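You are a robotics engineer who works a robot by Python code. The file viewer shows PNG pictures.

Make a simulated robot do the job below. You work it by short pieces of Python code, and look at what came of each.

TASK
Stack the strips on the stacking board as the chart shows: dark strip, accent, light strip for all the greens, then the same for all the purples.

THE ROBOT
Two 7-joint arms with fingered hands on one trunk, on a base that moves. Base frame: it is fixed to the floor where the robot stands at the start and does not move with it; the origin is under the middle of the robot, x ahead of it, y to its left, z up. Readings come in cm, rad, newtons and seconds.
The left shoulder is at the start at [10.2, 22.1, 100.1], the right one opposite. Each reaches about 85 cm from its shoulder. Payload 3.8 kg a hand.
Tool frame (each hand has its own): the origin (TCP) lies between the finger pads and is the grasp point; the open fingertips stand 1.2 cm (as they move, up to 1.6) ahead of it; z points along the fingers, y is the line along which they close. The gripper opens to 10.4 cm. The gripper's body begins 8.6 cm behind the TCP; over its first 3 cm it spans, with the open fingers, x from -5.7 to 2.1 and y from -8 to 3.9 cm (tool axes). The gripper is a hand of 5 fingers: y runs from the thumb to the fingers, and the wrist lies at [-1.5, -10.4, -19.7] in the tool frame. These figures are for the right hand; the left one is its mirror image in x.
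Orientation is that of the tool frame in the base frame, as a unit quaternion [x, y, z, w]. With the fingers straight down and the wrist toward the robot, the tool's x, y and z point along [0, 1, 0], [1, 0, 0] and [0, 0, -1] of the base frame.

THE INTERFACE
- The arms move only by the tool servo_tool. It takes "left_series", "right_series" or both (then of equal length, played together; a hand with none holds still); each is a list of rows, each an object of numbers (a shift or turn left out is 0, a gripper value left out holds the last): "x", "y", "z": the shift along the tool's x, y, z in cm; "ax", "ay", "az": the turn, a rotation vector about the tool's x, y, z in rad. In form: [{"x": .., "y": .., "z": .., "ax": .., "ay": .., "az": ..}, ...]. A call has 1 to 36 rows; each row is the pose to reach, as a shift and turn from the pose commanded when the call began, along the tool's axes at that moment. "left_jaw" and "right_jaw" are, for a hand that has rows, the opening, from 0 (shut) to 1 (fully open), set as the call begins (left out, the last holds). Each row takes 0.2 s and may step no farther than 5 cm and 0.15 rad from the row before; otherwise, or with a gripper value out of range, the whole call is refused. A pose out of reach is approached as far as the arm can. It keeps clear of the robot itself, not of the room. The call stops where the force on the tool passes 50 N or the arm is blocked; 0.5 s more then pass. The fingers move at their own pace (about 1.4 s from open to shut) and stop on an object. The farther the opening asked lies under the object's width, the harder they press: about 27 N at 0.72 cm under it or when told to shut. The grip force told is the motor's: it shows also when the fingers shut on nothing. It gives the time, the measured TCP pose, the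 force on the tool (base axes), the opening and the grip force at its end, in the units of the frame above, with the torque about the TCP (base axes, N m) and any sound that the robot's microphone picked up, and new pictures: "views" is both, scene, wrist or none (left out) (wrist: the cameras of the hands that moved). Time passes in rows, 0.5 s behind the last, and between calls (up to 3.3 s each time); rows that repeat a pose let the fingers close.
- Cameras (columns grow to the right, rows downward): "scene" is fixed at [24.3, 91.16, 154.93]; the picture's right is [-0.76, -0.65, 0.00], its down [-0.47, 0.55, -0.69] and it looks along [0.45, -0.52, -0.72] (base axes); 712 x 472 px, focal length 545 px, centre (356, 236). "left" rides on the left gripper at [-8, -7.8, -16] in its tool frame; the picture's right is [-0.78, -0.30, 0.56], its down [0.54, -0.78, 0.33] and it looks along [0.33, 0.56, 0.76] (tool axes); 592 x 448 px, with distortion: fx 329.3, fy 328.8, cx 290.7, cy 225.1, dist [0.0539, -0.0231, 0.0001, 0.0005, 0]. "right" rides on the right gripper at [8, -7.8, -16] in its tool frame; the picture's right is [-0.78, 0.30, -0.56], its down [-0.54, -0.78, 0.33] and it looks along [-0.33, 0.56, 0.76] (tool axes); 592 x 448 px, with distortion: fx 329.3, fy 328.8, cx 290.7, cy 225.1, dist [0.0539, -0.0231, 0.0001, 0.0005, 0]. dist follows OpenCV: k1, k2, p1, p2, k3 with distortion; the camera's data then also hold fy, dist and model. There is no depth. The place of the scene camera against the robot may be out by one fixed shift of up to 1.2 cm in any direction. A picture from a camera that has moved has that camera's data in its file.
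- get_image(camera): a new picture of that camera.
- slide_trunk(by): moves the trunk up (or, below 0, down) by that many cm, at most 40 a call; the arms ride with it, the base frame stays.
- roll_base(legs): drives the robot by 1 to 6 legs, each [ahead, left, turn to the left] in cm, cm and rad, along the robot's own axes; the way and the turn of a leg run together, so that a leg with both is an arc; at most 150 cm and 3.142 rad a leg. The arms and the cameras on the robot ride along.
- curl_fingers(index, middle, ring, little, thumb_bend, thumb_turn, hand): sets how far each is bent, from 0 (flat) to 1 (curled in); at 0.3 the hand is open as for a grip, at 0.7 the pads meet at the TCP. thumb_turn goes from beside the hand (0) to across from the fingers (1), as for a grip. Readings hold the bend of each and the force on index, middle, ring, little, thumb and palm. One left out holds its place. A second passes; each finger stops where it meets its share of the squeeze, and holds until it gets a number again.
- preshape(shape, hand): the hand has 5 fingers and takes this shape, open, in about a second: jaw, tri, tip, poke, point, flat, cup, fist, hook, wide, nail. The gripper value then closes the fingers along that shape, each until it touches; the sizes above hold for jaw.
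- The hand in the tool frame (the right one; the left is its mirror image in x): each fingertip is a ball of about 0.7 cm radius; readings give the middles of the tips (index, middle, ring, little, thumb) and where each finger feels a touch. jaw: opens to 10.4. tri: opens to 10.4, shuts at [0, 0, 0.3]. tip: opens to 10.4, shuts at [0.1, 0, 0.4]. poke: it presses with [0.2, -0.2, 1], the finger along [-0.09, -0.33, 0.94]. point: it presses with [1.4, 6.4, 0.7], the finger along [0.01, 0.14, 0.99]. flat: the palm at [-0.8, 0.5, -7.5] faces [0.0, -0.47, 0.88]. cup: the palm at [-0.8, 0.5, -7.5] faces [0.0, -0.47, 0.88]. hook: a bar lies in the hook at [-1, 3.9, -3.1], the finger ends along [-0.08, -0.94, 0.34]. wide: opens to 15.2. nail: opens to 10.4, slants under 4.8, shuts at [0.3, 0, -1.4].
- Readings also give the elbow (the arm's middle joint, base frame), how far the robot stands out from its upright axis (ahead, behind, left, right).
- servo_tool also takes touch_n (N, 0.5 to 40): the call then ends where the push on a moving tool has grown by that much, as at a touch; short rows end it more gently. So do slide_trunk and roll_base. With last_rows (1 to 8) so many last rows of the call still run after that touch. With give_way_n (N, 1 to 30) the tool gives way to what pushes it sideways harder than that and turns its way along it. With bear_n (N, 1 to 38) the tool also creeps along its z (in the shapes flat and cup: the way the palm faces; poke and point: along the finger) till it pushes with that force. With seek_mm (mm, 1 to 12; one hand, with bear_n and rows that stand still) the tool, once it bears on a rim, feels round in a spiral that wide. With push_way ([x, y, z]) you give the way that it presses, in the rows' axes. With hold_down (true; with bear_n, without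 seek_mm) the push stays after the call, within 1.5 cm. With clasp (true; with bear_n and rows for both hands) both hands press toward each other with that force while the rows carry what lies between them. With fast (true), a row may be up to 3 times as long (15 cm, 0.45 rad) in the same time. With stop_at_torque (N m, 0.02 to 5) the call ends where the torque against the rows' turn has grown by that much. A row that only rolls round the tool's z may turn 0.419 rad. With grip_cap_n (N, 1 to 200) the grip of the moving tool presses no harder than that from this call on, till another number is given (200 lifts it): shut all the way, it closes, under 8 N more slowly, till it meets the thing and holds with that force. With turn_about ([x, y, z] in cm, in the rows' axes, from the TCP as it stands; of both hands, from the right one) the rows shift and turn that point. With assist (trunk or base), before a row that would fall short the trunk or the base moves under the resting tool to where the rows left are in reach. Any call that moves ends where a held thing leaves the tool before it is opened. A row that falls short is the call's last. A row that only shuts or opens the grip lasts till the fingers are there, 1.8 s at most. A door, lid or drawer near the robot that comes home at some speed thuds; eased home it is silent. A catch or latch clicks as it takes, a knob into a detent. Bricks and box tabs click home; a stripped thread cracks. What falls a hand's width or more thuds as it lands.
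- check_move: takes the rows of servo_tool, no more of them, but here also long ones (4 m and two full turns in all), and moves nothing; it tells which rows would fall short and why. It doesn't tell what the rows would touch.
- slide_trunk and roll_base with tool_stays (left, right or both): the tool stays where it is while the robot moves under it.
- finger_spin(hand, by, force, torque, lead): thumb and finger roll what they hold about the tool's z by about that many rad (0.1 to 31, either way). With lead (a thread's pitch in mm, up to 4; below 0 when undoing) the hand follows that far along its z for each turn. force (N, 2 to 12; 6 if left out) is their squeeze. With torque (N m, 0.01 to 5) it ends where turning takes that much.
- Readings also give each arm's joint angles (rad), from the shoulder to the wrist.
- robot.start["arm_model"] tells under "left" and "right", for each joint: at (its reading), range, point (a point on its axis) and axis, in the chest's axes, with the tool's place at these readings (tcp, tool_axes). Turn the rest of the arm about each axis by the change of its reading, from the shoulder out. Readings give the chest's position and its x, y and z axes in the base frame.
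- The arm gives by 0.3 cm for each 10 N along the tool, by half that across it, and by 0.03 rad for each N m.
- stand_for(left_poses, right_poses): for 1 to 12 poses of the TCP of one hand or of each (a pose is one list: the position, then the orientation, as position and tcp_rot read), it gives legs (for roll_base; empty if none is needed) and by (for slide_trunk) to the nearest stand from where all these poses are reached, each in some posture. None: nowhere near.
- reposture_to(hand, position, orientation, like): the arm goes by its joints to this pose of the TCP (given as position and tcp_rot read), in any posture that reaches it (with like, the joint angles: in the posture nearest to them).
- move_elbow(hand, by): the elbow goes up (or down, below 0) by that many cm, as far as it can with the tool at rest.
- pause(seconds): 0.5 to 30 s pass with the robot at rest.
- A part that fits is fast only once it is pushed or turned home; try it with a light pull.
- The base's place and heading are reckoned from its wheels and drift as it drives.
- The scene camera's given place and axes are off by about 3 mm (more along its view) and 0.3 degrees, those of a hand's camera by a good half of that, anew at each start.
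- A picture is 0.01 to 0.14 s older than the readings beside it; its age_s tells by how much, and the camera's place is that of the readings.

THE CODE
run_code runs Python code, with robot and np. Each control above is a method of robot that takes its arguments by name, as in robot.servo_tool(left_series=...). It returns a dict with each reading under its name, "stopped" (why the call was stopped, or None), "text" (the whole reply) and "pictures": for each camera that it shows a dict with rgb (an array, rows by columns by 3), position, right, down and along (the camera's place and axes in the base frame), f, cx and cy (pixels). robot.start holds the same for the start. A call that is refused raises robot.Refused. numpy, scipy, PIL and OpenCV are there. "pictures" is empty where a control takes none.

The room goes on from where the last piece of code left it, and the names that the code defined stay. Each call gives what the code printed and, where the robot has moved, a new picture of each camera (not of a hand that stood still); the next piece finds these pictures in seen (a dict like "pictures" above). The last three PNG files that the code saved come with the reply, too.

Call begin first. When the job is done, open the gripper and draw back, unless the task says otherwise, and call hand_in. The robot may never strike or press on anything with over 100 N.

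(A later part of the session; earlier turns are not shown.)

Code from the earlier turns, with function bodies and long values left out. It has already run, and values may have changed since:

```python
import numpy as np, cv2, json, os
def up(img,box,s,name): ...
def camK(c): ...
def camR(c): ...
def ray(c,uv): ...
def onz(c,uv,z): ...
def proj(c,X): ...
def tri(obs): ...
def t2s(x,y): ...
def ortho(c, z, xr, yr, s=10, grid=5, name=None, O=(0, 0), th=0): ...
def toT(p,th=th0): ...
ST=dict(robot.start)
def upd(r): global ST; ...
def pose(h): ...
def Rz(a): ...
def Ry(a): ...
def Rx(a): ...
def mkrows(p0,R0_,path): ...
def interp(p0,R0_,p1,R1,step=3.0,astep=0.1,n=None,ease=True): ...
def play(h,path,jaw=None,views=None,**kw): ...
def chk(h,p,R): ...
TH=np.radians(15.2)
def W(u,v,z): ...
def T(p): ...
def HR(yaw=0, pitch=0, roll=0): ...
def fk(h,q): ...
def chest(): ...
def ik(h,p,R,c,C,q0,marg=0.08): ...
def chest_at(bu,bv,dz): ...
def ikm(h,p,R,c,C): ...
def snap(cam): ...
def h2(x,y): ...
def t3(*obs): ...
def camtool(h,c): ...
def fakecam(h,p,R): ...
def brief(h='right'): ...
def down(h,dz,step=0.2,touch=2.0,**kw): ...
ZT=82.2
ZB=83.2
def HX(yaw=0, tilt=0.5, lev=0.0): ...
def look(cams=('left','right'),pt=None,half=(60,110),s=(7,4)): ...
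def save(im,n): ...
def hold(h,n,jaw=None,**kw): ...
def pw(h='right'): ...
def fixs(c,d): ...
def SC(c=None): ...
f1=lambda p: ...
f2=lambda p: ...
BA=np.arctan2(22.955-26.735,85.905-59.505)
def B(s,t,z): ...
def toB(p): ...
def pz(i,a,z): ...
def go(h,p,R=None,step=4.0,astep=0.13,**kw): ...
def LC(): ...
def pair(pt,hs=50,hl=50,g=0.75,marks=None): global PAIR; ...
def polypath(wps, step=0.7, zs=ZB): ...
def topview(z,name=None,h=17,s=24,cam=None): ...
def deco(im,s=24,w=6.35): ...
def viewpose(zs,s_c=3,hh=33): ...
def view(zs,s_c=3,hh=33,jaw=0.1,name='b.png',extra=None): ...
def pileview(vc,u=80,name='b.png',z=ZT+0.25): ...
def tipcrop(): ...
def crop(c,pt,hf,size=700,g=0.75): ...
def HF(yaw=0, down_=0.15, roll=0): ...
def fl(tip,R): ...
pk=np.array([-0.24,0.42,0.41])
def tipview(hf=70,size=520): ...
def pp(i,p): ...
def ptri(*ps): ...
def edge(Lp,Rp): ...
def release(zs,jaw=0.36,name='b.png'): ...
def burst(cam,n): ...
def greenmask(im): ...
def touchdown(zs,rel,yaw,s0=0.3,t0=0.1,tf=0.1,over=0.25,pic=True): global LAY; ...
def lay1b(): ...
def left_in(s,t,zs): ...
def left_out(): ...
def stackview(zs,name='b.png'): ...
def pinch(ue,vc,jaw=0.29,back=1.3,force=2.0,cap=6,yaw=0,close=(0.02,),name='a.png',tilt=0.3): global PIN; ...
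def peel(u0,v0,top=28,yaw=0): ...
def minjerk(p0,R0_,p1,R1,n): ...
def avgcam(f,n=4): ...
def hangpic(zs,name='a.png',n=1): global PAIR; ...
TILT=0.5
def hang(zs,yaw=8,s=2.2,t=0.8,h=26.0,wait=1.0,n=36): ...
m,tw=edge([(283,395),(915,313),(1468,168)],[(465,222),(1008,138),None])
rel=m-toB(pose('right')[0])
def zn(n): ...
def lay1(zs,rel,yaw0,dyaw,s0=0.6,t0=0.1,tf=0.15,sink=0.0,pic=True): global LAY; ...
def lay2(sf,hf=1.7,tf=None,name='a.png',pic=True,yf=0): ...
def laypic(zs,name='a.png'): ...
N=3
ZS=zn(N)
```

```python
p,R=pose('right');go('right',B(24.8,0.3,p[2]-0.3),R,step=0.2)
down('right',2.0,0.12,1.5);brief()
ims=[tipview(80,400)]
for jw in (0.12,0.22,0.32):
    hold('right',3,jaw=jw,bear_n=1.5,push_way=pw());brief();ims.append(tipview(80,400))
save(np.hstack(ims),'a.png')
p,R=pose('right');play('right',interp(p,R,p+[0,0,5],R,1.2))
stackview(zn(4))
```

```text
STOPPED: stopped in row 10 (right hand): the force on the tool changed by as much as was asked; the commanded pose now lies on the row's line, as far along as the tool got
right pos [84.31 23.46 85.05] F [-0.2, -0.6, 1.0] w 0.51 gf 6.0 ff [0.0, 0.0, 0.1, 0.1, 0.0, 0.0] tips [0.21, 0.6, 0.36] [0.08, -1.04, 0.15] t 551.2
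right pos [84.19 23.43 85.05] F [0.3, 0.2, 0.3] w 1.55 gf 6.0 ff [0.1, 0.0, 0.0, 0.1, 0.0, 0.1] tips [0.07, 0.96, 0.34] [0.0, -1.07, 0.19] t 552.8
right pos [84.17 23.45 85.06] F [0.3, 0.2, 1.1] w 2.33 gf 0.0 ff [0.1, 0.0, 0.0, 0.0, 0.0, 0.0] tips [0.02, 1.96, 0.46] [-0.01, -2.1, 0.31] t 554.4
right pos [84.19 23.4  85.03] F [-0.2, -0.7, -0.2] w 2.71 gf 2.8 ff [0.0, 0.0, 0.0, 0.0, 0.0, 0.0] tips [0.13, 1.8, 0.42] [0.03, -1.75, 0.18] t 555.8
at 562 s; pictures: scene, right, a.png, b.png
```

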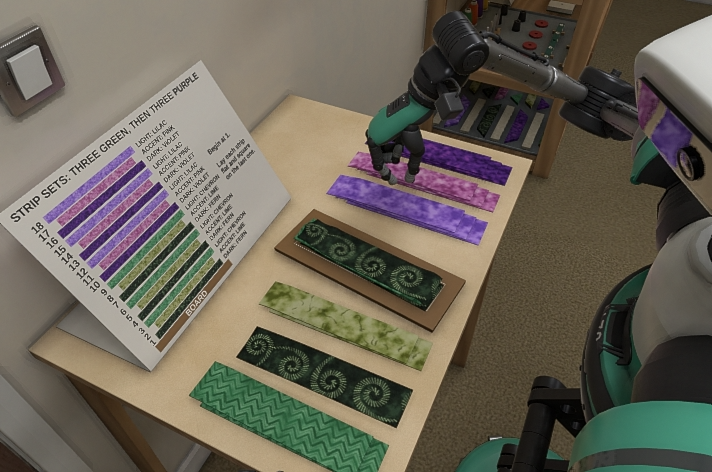

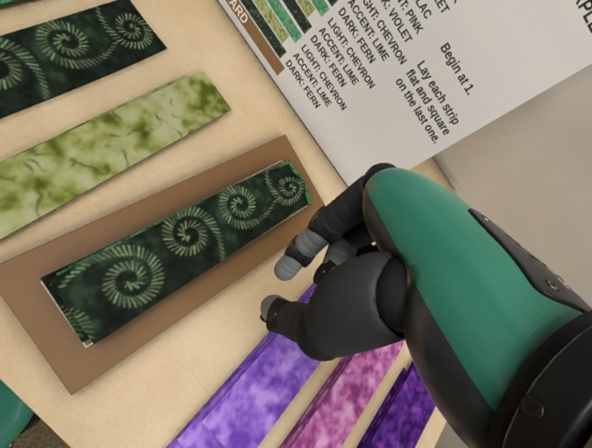

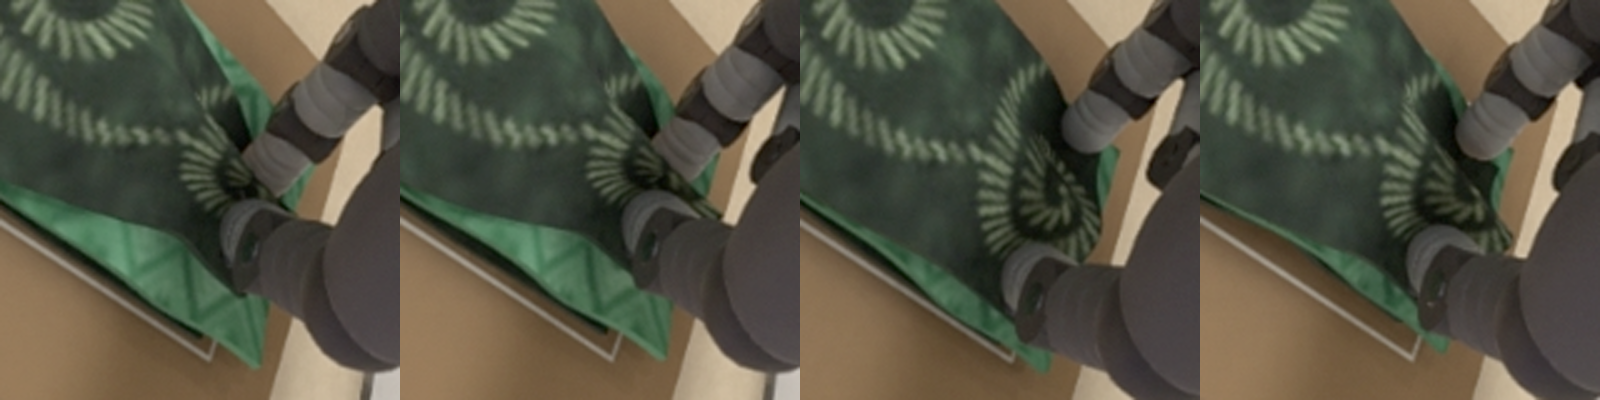

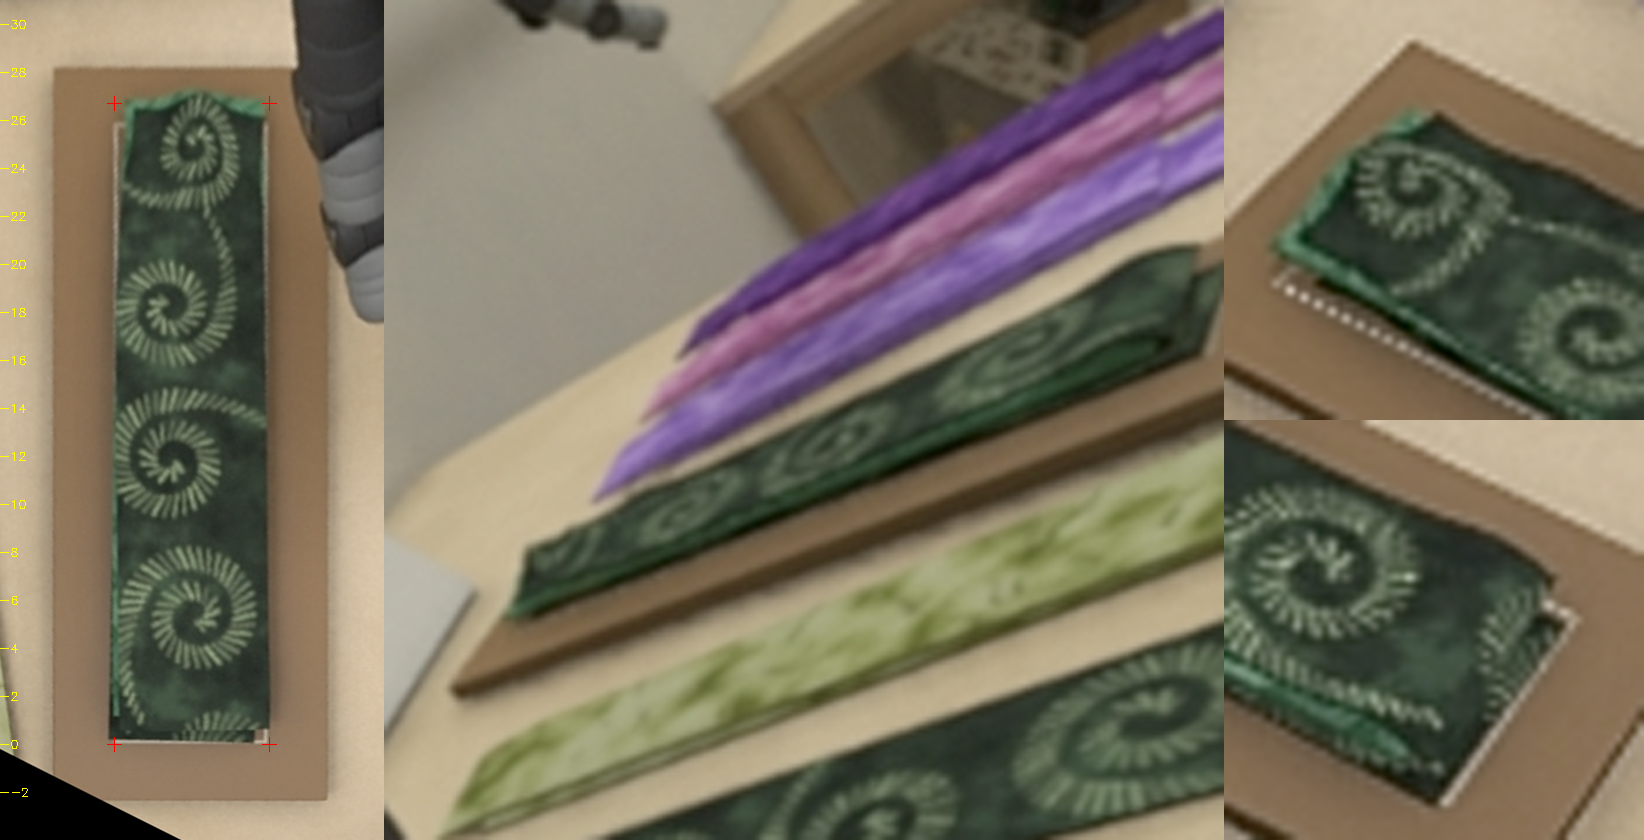

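```python
print(T(ST['right_elbow']),ST['right_joint angles'])
pinch(85.55,37.15,jaw=0.25,back=1.45)
```

```text
[ 45.2   -4.96 105.67] [1.063, 0.991, -0.579, 2.155, 1.244, -1.714, 0.525]
STOPPED: stopped in row 13 (right hand): the force on the tool changed by as much as was asked; the commanded pose now lies on the row's line, as far along as the tool got
right pos [84.07 37.49 83.3 ] F [-0.9, -0.3, 0.8] w 0.33 gf 5.0 ff [0.0, 0.0, 0.1, 0.0, 0.0, 0.0] tips [0.15, 0.18, 0.34] [-0.04, -0.89, 0.15] t 572.8
STOPPED: stopped in row 4 (right hand): the held thing left the tool; the commanded pose is now the measured one
go err right [ 0.18 -0.   -0.57] 0.004 [1.04, 0.435, -0.866, 1.396, 1.29, -1.15, -1.061] n about the tool's z of: [2.967, -2.094]
trunk travel left (down, up): [-21.9, 23.8]
robot x, y, heading: [13.51, 46.22, 0.258]
stands out: [63.1, 37.2, 52.4, 40.4]
chest position: [14.79, 46.45, 114.57]
chest axes: [[0.9565, 0.251, -0.1486], [-0.2538, 0.9673, -0.0001], [0.1437, 0.0378, 0.9889]]
stopped in row 4 (right hand): the held thing left the tool; the commanded pose is now the measured one
Traceback (most recent call last):
  File "code81", line 3, in <module>
    pinch(85.55,37.15,jaw=0.25,back=1.45)
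    ~~~~~^^^^^^^^^^^^^^^^^^^^^^^^^^^^^^^^
  File "code75", line 16, in pinch
    go('right',W(p0[0]-0.1,p0[1],p0[2]+1.2),R,step=0.5)
    ~~^^^^^^^^^^^^^^^^^^^^^^^^^^^^^^^^^^^^^^^^^^^^^^^^^
  File "code32", line 8, in go
    print('go err',h,p1-np.array(p),round(ea,3),ST[h+'_joint angles'],r['text'][-400:]); raise RuntimeError('fell short')
                                                                                         ^^^^^^^^^^^^^^^^^^^^^^^^^^^^^^^^
RuntimeError: fell short
at 574 s; pictures: scene, right
```

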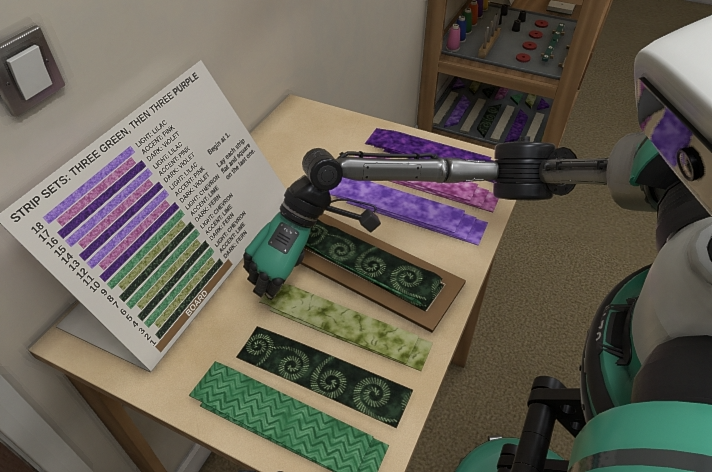

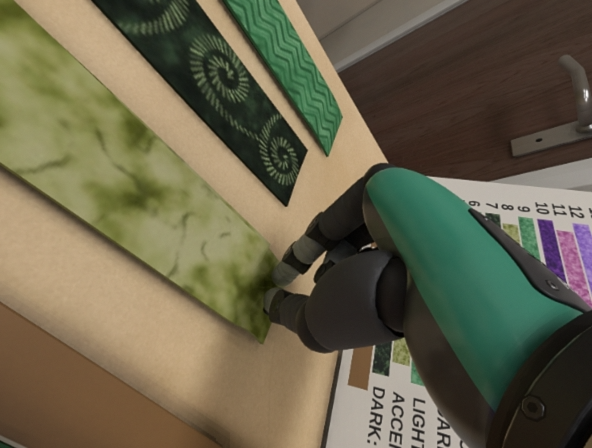

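```python
p,R=pose('right');play('right',interp(p,R,p+[0,0,4],R,1.5))
pileview(37.2);
```

```text
at 576 s; pictures: scene, right, b.png
```

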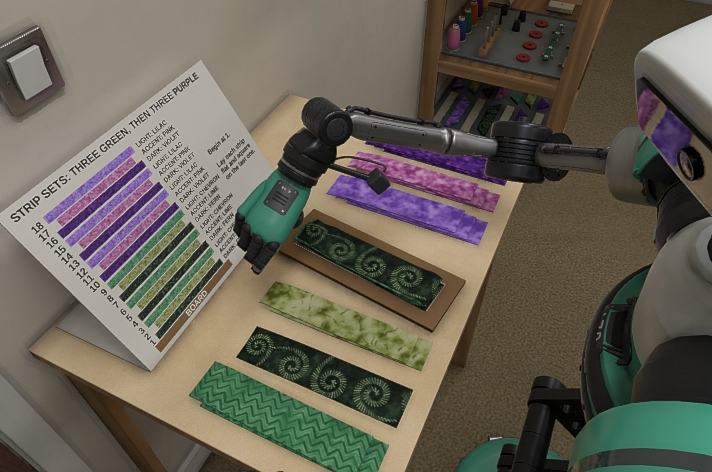

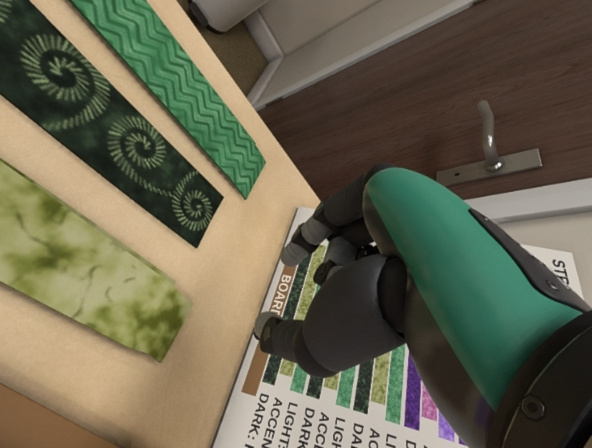

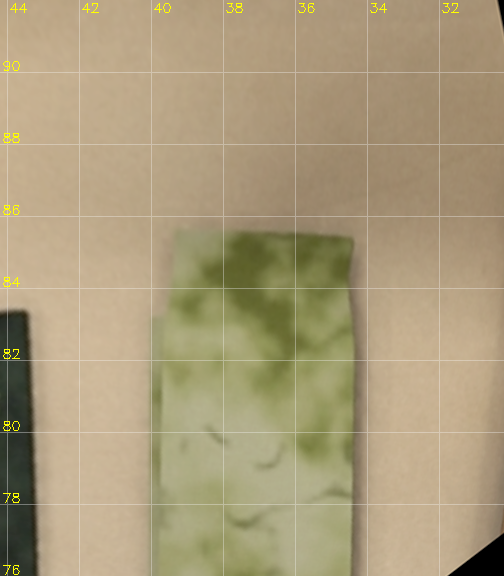

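```python
def pinch(ue,vc,jaw=0.29,back=1.3,force=2.0,cap=6,yaw=0,close=(0.11,0.02),name='a.png',tilt=0.3):
    global PIN
    R=HX(yaw,tilt,0.025)
    go('right',W(ue-back-4,vc+0.1,94),R,jaw=jaw)
    c=snap('right');ov=ortho(c,ZT+0.25,(ue-7,ue+3),(vc-5,vc+5),40,grid=1,th=TH);ov=(255*(ov/255.)**0.7).astype(np.uint8)
    tg=W(ue-back,vc+0.08,84.4)
    go('right',tg,R,step=3)
    for k in range(3):
        if np.linalg.norm((tg-pose('right')[0])[:2])>0.12: go('right',tg,R)
        down('right',1.6,0.12,1.5)
        e=(tg-pose('right')[0])[:2]
        if np.linalg.norm(e)<0.25: break
        print('re-aim',e);go('right',pose('right')[0]+[0,0,1.0],R)
    hold('right',3,bear_n=force,push_way=pw());ims=[ov,tipview(70,400)]
    for jw in close:
        hold('right',4,jaw=jw,bear_n=force,push_way=pw(),grip_cap_n=cap);brief()
    ims.append(tipview(70,400))
    p0=T(pose('right')[0]);PIN=dict(p=p0,ue=ue,vc=vc)
    p,R_=pose('right');p1=W(p0[0]-0.1,p0[1],p0[2]+1.2)
    r=play('right',interp(p,R_,p1,R,0.5)+interp(p1,R,W(p0[0]-1.0,p0[1],p0[2]+4.5),HX(yaw,0.55,0.025),1.2));brief();ims.append(tipview(100,400))
    save(np.hstack(ims),name)
    return not r['stopped'] and ST['right_grip_force']>3
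pinch(85.55,36.95,jaw=0.26,back=1.55,force=2.5)
```

```text
STOPPED: stopped in row 11 (right hand): the force on the tool changed by as much as was asked; the commanded pose now lies on the row's line, as far along as the tool got
right pos [84.15 37.   83.24] F [0.4, 0.1, 3.0] w 1.53 gf 6.1 ff [0.0, 0.0, 0.0, 0.0, 0.1, 0.0] tips [0.07, 0.94, 0.27] [-0.01, -1.0, 0.08] t 584.2
right pos [84.16 37.03 83.21] F [1.0, -0.4, 1.8] w 1.49 gf 6.3 ff [0.1, 0.1, 0.0, 0.0, 0.0, 0.0] tips [0.08, 0.81, 0.17] [-0.01, -1.0, 0.08] t 585.8
right pos [83.1  37.04 87.64] F [0.5, -0.4, 0.0] w 0.75 gf 6.1 ff [0.0, 0.1, 0.0, 0.0, 0.0, 0.1] tips [0.15, 0.82, 0.28] [0.02, -0.76, 0.17] t 588.0
at 588 s; pictures: scene, right, a.png
```

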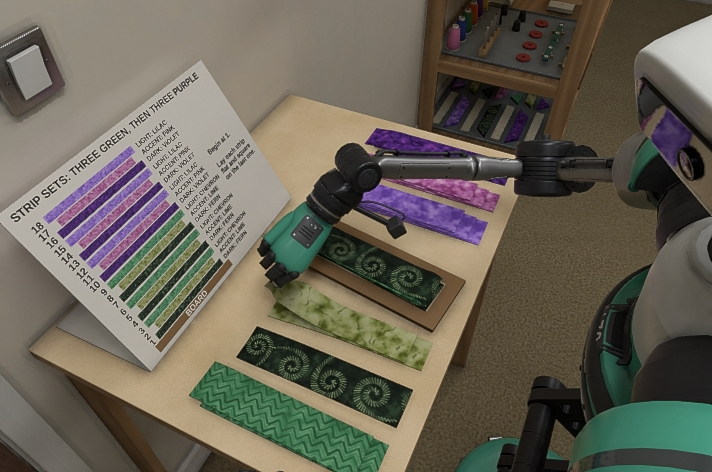

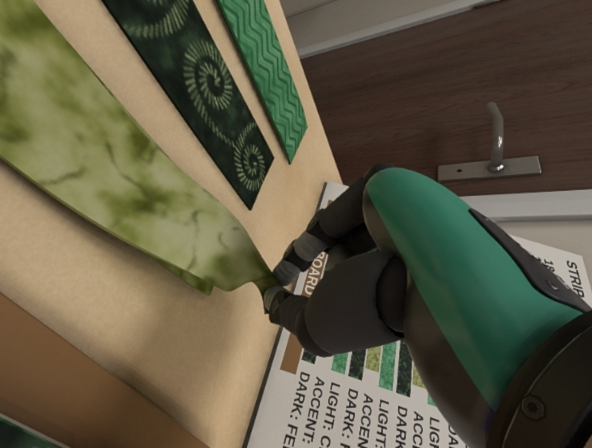

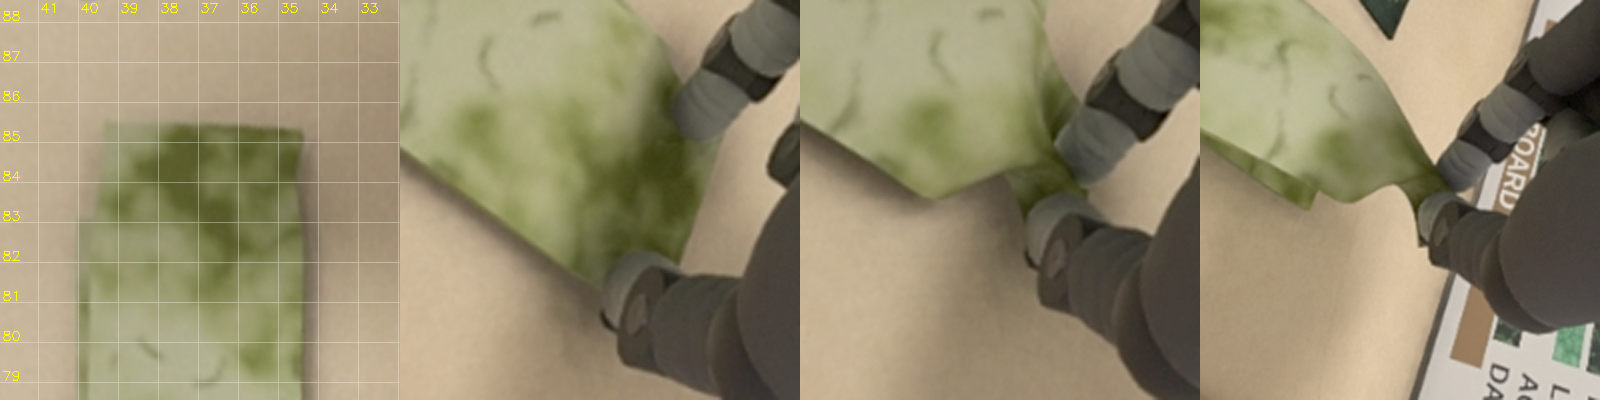

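```python
N=4;ZS=zn(N)
r=peel(PIN['p'][0],PIN['p'][1]);brief()
if not r['stopped']: hang(ZS,yaw=3,s=1.8,t=0.7,h=26.2)
```

```text
right pos [ 63.26  37.12 110.7 ] F [0.8, 0.5, 0.3] w 0.75 gf 5.8 ff [0.0, 0.0, 0.0, 0.0, 0.0, 0.0] tips [0.17, 0.76, 0.29] [0.02, -0.76, 0.17] t 598.5
TCP [  1.66   0.54 110.71]
at 607 s; pictures: scene, right, a.png
```

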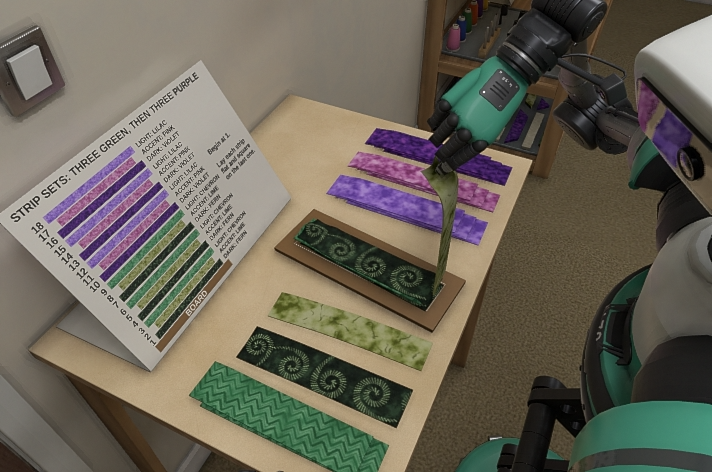

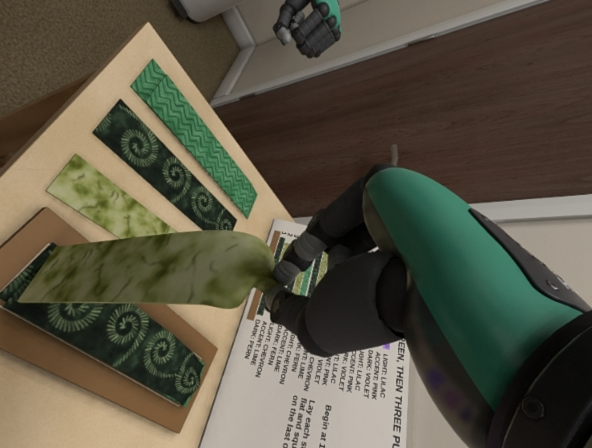

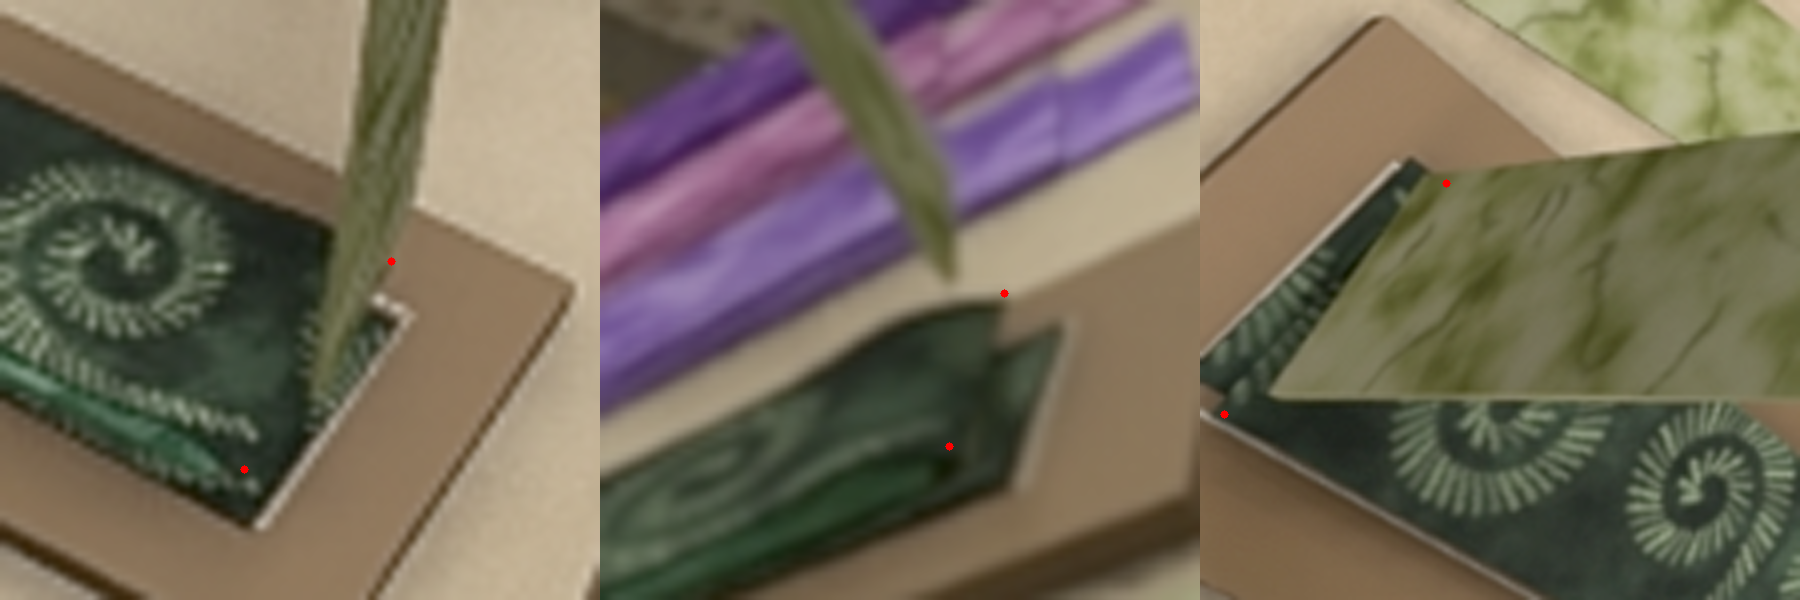

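```python
m,tw=edge([(315,400),(953,285),(1427,175)],[(413,208),(952,185),(1270,397)])
rel=m-toB(pose('right')[0])
def lay1(zs,rel,yaw0,dyaw,s0=0.4,t0=0.1,tf=0.15,sink=0.0,pic=True):
    global LAY
    rel=Rz(np.radians(dyaw))@np.array(rel);yaw=yaw0+dyaw
    H=-rel[2]+0.35-sink;sh=s0-rel[0];th_=t0-rel[1];o=-rel[0]
    LAY=dict(zs=zs,H=H,s0=s0,th=th_,yaw=yaw,tf=tf,o=o,sh=sh)
    p,R=pose('right');R1=HX(BA+np.radians(yaw),TILT,0.025);tg=B(sh,th_,zs+H+0.7)
    play('right',minjerk(p,R,tg,R1,int(12+abs(dyaw)*0.6)))
    tt=lambda f:th_+(tf-th_)*f
    path=polypath([(sh,th_,H+0.1,yaw,TILT),(sh+0.2,th_,H-0.05,yaw,TILT)],0.1,zs)
    play('right',path)
    play('right',polypath([(sh+1.3,th_,H-0.2,yaw,TILT),(sh+2.6,th_,H-0.65,yaw,TILT),(sh+4.2,th_,H-1.5,yaw,TILT),(sh+5.8,tt(0.1),H-2.6,yaw*0.95,TILT),(sh+8.4,tt(0.25),H-5.0,yaw*0.8,TILT+0.1)],0.4,zs))
    if pic: hangpic(zs)
lay1(ZS,rel,3,tw,s0=0.4)
```

```text
L [-0.47  2.45 86.78] [ 0.9 -0.1  0.5  0.5  2.1  0.5] R [ 0.24 -2.86 86.9 ] [ 0.  -0.2  0.8  0.   1.3  0.1]
mid [-0.11 -0.21 86.84] twist -7.7 width 5.36 rel [ -1.77  -0.74 -23.87]
TCP [ 10.57   0.58 103.78]
at 619 s; pictures: scene, right, a.png
```

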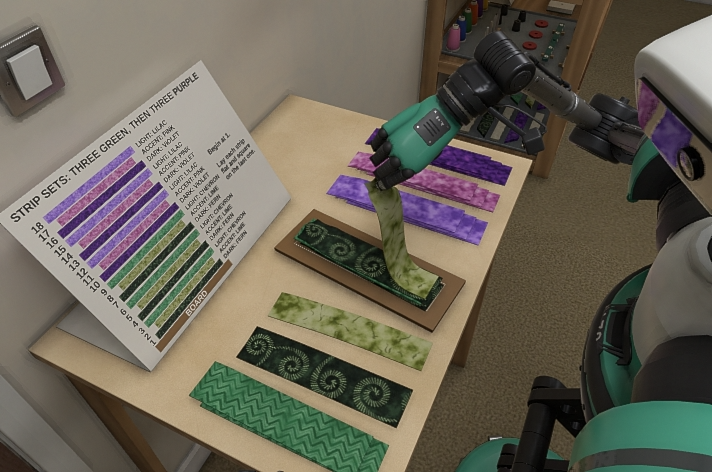

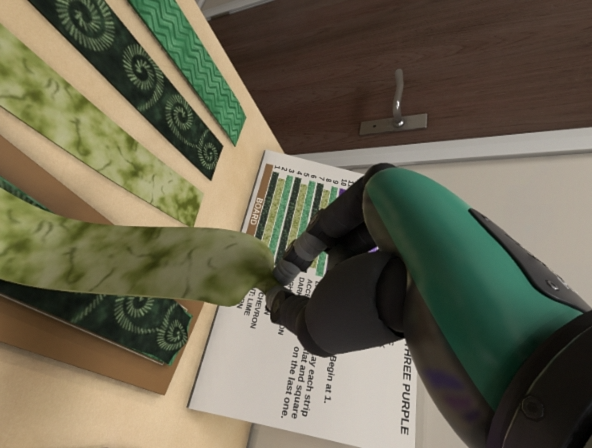

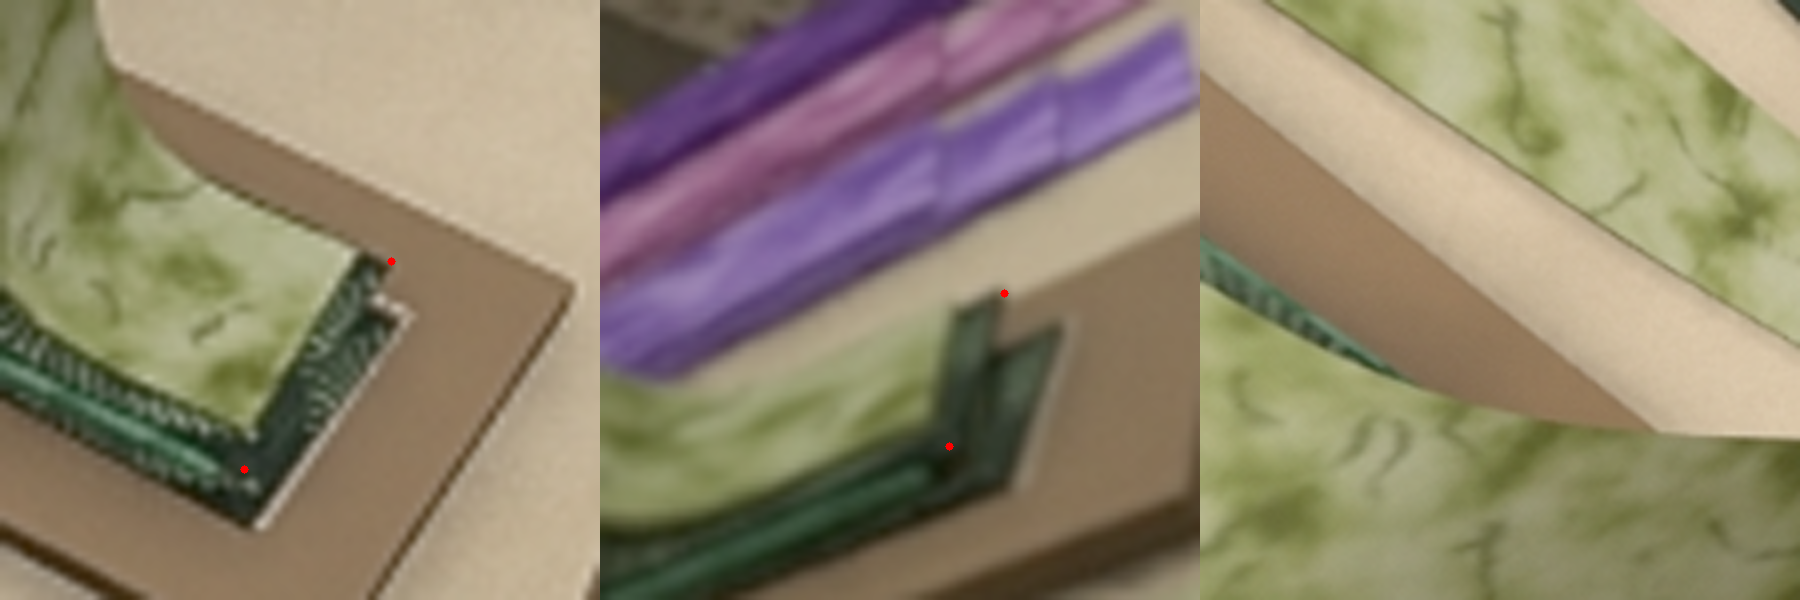

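```python
print(ptri((245,432),(928,428),None),ptri((355,250),(952,308),None))
lay2(25.0,hf=2.0)
```

```text
(array([ 0.96,  2.53, 84.77]), array([ 0.1,  0. , -0.1,  0.1])) (array([ 1.3 , -2.8 , 84.87]), array([-0. , -0. ,  0.1, -0. ]))
TCP [24.87  0.07 86.74]
at 626 s; pictures: scene, right, a.png
```

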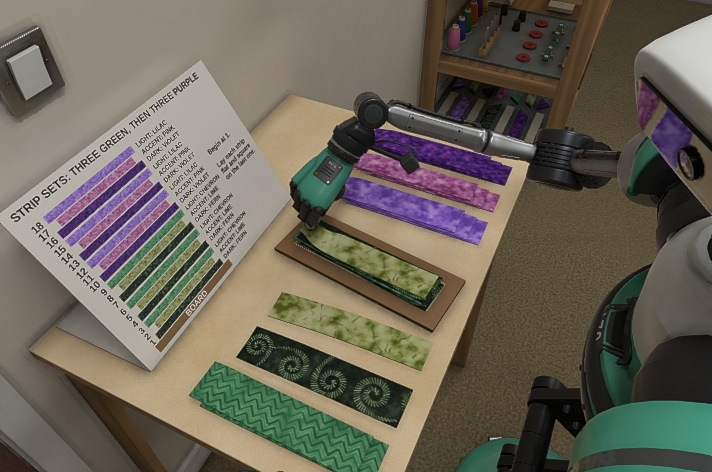

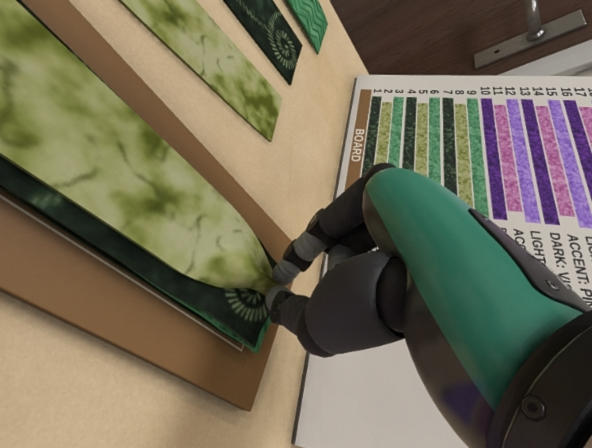

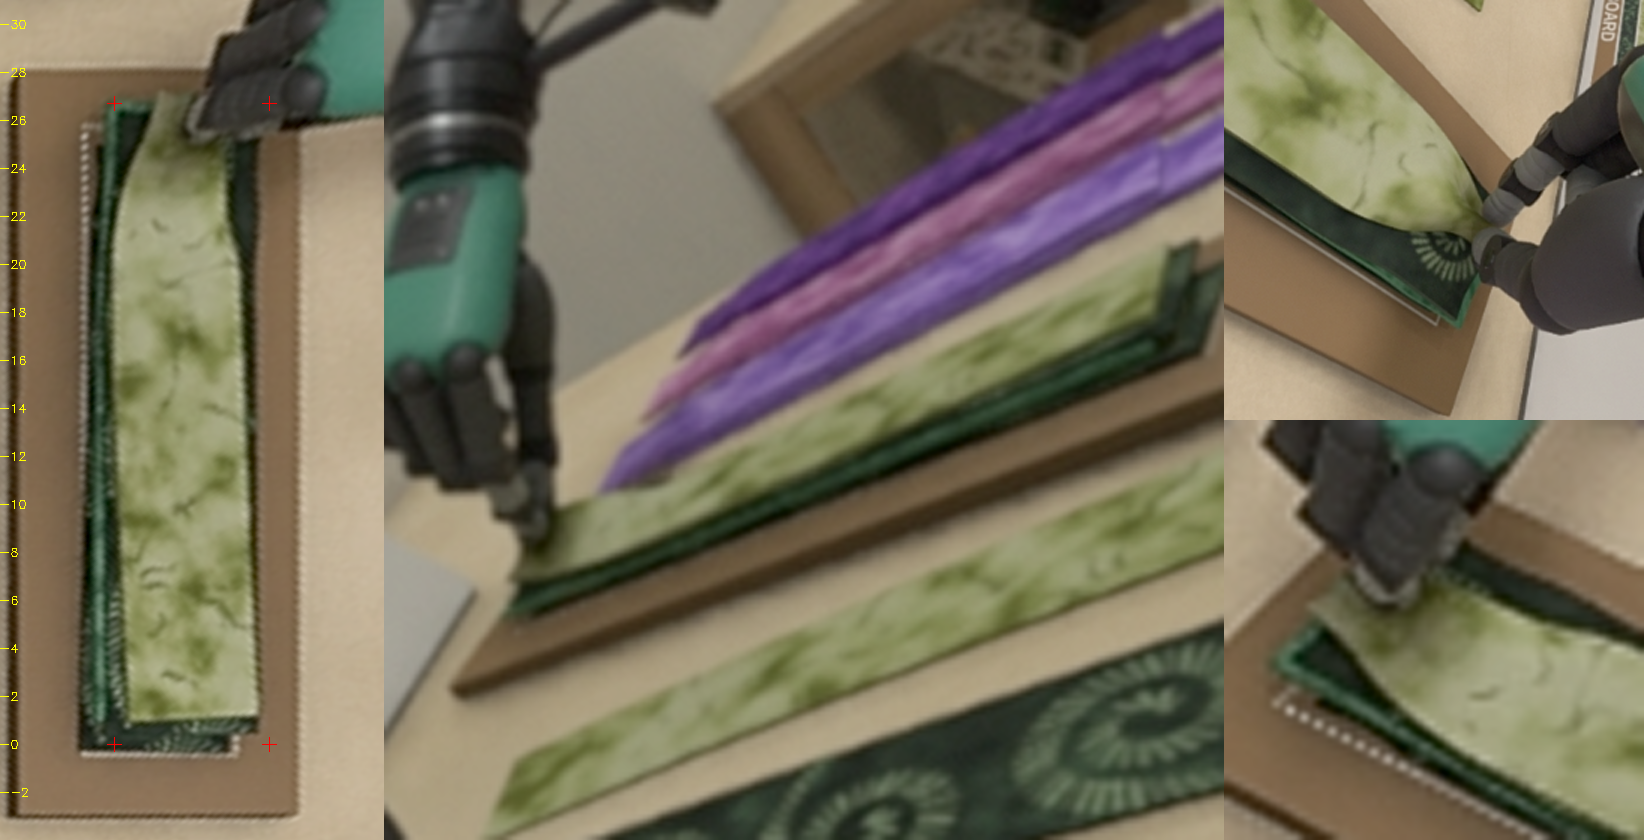

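```python
def release(n,jaw=0.27,ds=0,dt=0,force=1.2,depth=2.2):
    p,R=pose('right');b=toB(p)
    if ds or dt: go('right',B(b[0]+ds,b[1]+dt,p[2]-0.15),R,step=0.15)
    down('right',depth,0.12,1.5);brief()
    ims=[tipview(80,420)]
    hold('right',6,jaw=jaw,bear_n=force,push_way=pw());brief();ims.append(tipview(80,420))
    p,R=pose('right');r=play('right',interp(p,R,p+[0,0,1.2],R,0.5))
    p,R=pose('right');r=play('right',interp(p,R,p+[0,0,4],R,1.2),jaw=0.4)
    if r['stopped']:
        p,R=pose('right');r=play('right',interp(p,R,p+[0,0,3],R,1.2))
    zs=zn(n);im=view(zs,name=None)
    l=crop(LC(),B(13,0,zs),90,840);r2=crop(SC(),B(24,0,zs),30,420)
    save(np.hstack([im,l,np.vstack([ims[1],r2])]),'b.png')
release(5,jaw=0.25,dt=-0.2)
```

```text
STOPPED: stopped in row 8 (right hand): the force on the tool changed by as much as was asked; the commanded pose now lies on the row's line, as far along as the tool got
right pos [84.11 23.   86.  ] F [-0.8, 0.3, 0.2] w 0.76 gf 5.8 ff [0.0, 0.1, 0.1, 0.0, 0.2, 0.1] tips [0.17, 0.76, 0.29] [0.02, -0.76, 0.17] t 628.8
right pos [84.15 23.02 85.71] F [-0.6, -0.2, 0.6] w 2.51 gf 0.1 ff [0.0, 0.0, 0.1, 0.0, 0.0, 0.1] tips [-0.03, 2.1, 0.4] [0.04, -2.1, 0.32] t 630.8
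at 638 s; pictures: scene, right, b.png
```

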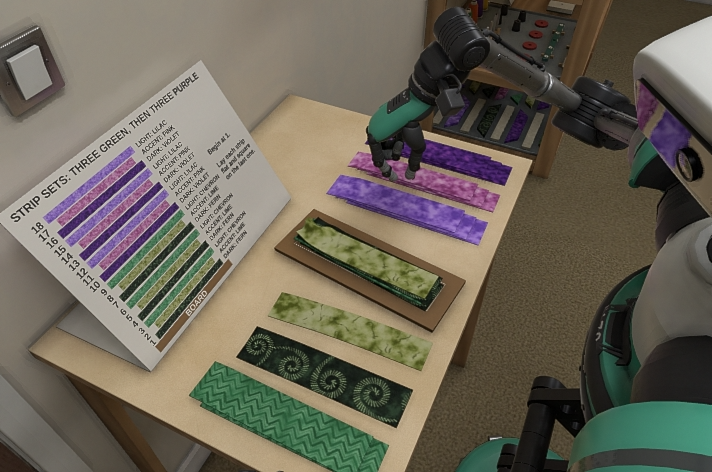

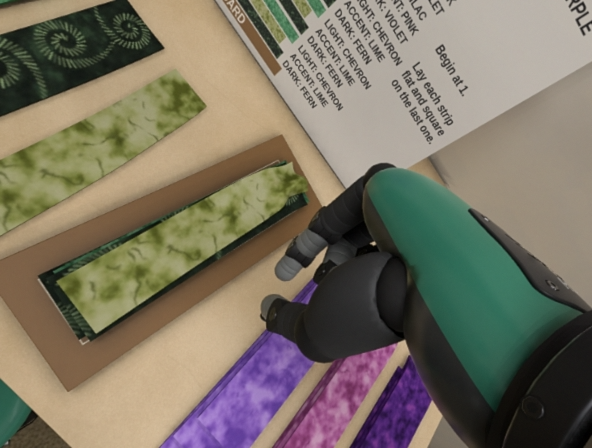

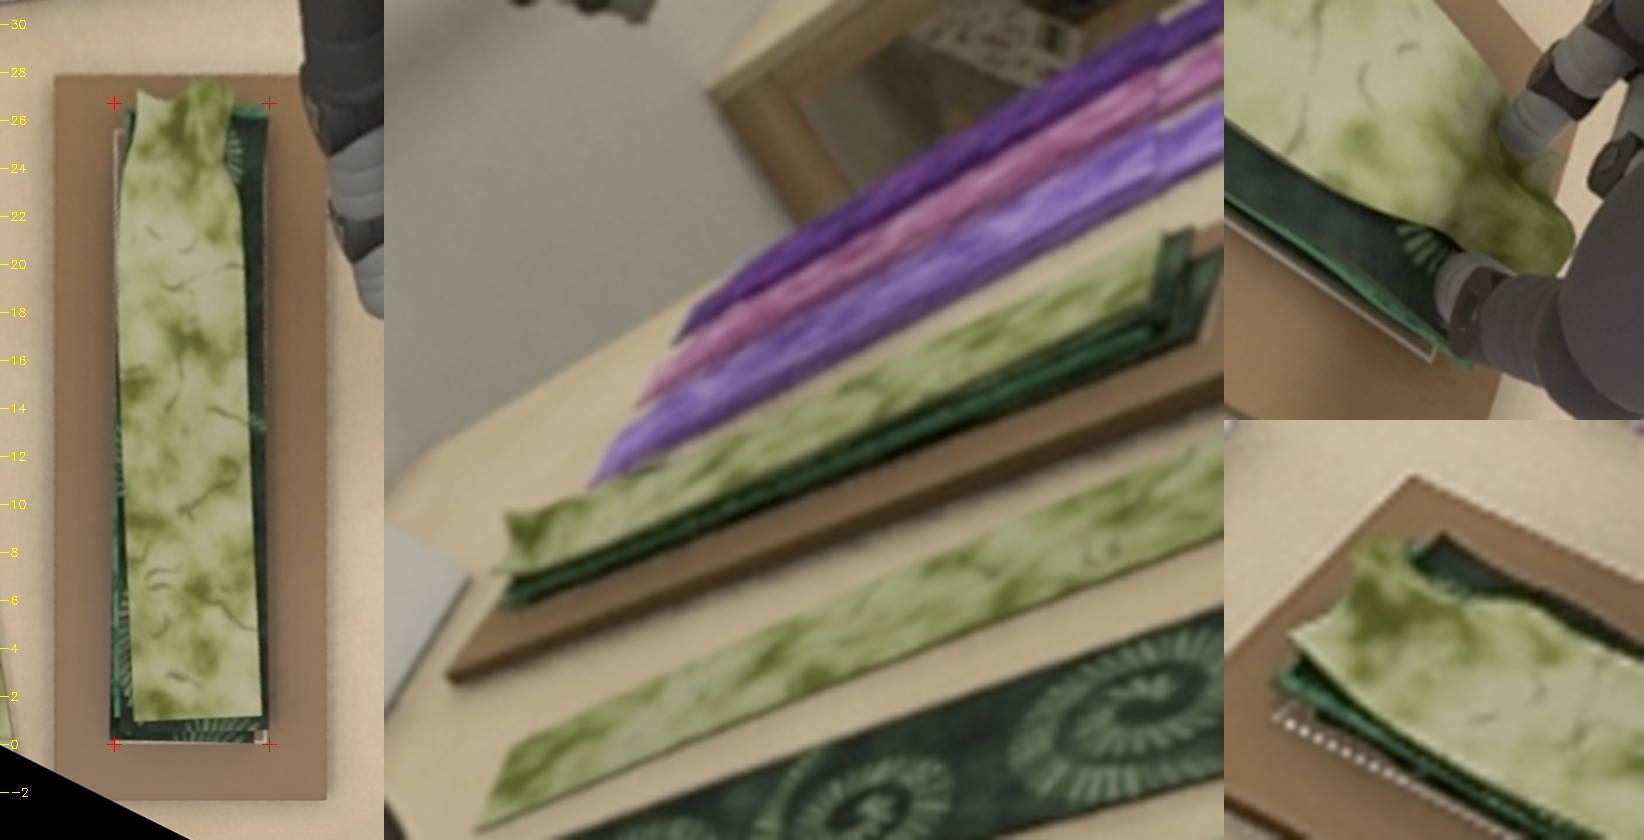

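```python
def lift(h,dz,step=1.5):
    tg=pose(h)[0]+[0,0,dz]
    for k in range(3):
        p,R=pose(h);r=play(h,interp(p,R,tg,R,step))
        if not r['stopped']: break
def smooth(n,t0=0.2,t1=0.0,s0=19.5,s1=27.3,jaw=0.15,fl=2.5,fr=1.2,sl=8.0,tl=0.1):
    zs=zn(n);RF=HX(BA,0.35,0.025)
    go('right',B(22,t0,zs+9),RF,jaw=jaw)
    left_in(sl,tl,zs)
    down('left',2.0+0.1*n,0.15,1.5)
    hold('left',4,bear_n=fl,push_way=pw('left'),hold_down=True);print('left tip',toB(pose('left')[0]+pose('left')[1]@pk),ST['left_contact_force'])
    go('right',B(s0,t0,zs+2.0),RF)
    go('right',B(s0,t0,zs+0.75),RF,step=0.3)
    p0,R0_=pose('right');z=p0[2]
    play('right',interp(p0,R0_,B(s1,t1,z),R0_,n=22,ease=False),bear_n=fr,push_way=pw());print('right',toB(pose('right')[0]),ST['right_contact_force'],'left',ST['left_contact_force'])
    lift('right',6)
    left_out()
    stackview(zs)
smooth(5,t0=0.4,t1=0.0)
```

```text
STOPPED: stopped in row 14 (left hand): the force on the tool changed by as much as was asked; the commanded pose now lies on the row's line, as far along as the tool got
left tip [ 7.99  0.12 84.87] [-1.4, -1.1, 2.3]
right [27.36  0.08 85.21] [0.0, 0.3, 0.9] left [1.2, -0.3, 2.2]
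at 672 s; pictures: scene, left, b.png
```

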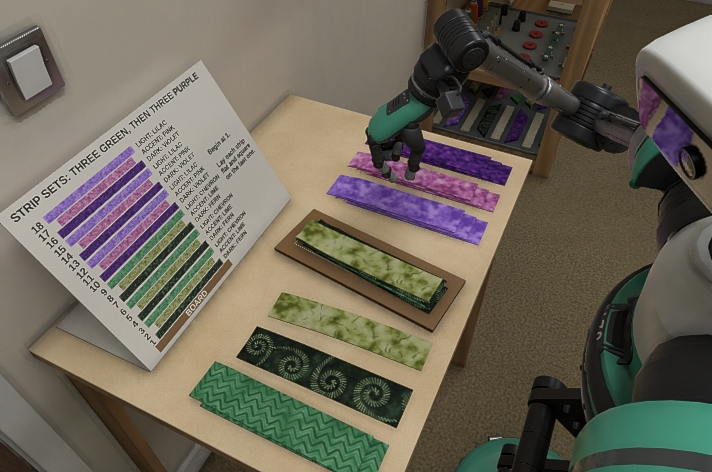

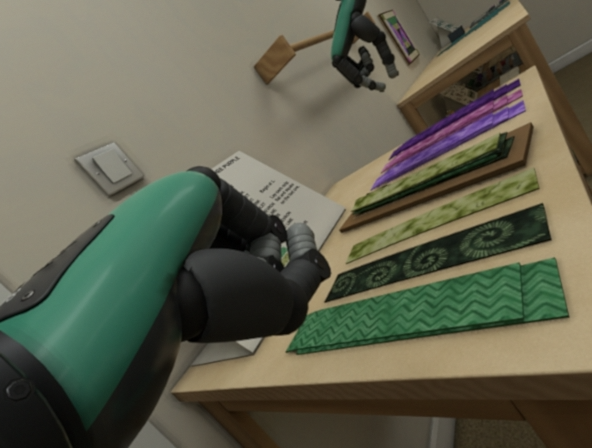

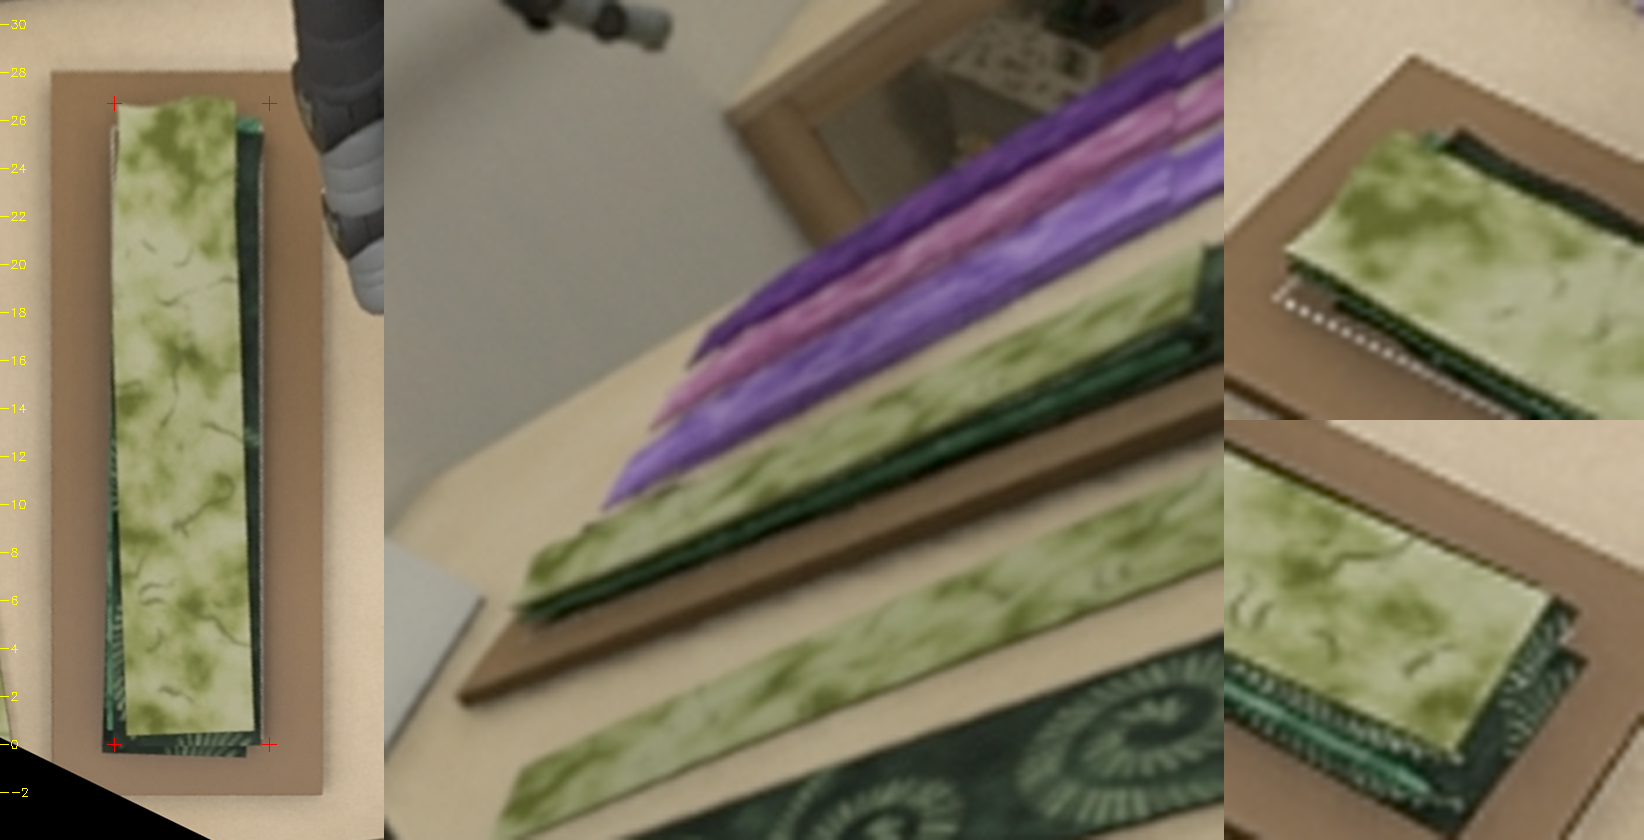

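```python
N=5;ZS=zn(N)
ok=pinch(85.7,55.15,jaw=0.29,back=1.35,force=2.3,close=(0.02,),name='c.png')
if ok:
    r=peel(PIN['p'][0],PIN['p'][1]);brief()
    if not r['stopped']: hang(ZS,yaw=10,s=2.6,t=0.9,h=26.0)
```

```text
STOPPED: stopped in row 13 (right hand): the force on the tool changed by as much as was asked; the commanded pose now lies on the row's line, as far along as the tool got
right pos [84.42 55.32 83.46] F [0.4, -0.2, 4.7] w 0.2 gf 2.3 ff [0.1, 0.0, 0.0, 0.0, 0.1, 0.0] tips [0.05, 0.67, 0.44] [0.0, -1.02, 0.34] t 683.5
right pos [83.31 55.06 87.67] F [0.9, 0.3, 0.2] w 0.25 gf 1.4 ff [0.1, 0.0, 0.0, 0.0, 0.0, 0.0] tips [0.05, 0.67, 0.44] [0.0, -1.02, 0.34] t 685.8
at 686 s; pictures: scene, right, c.png
```

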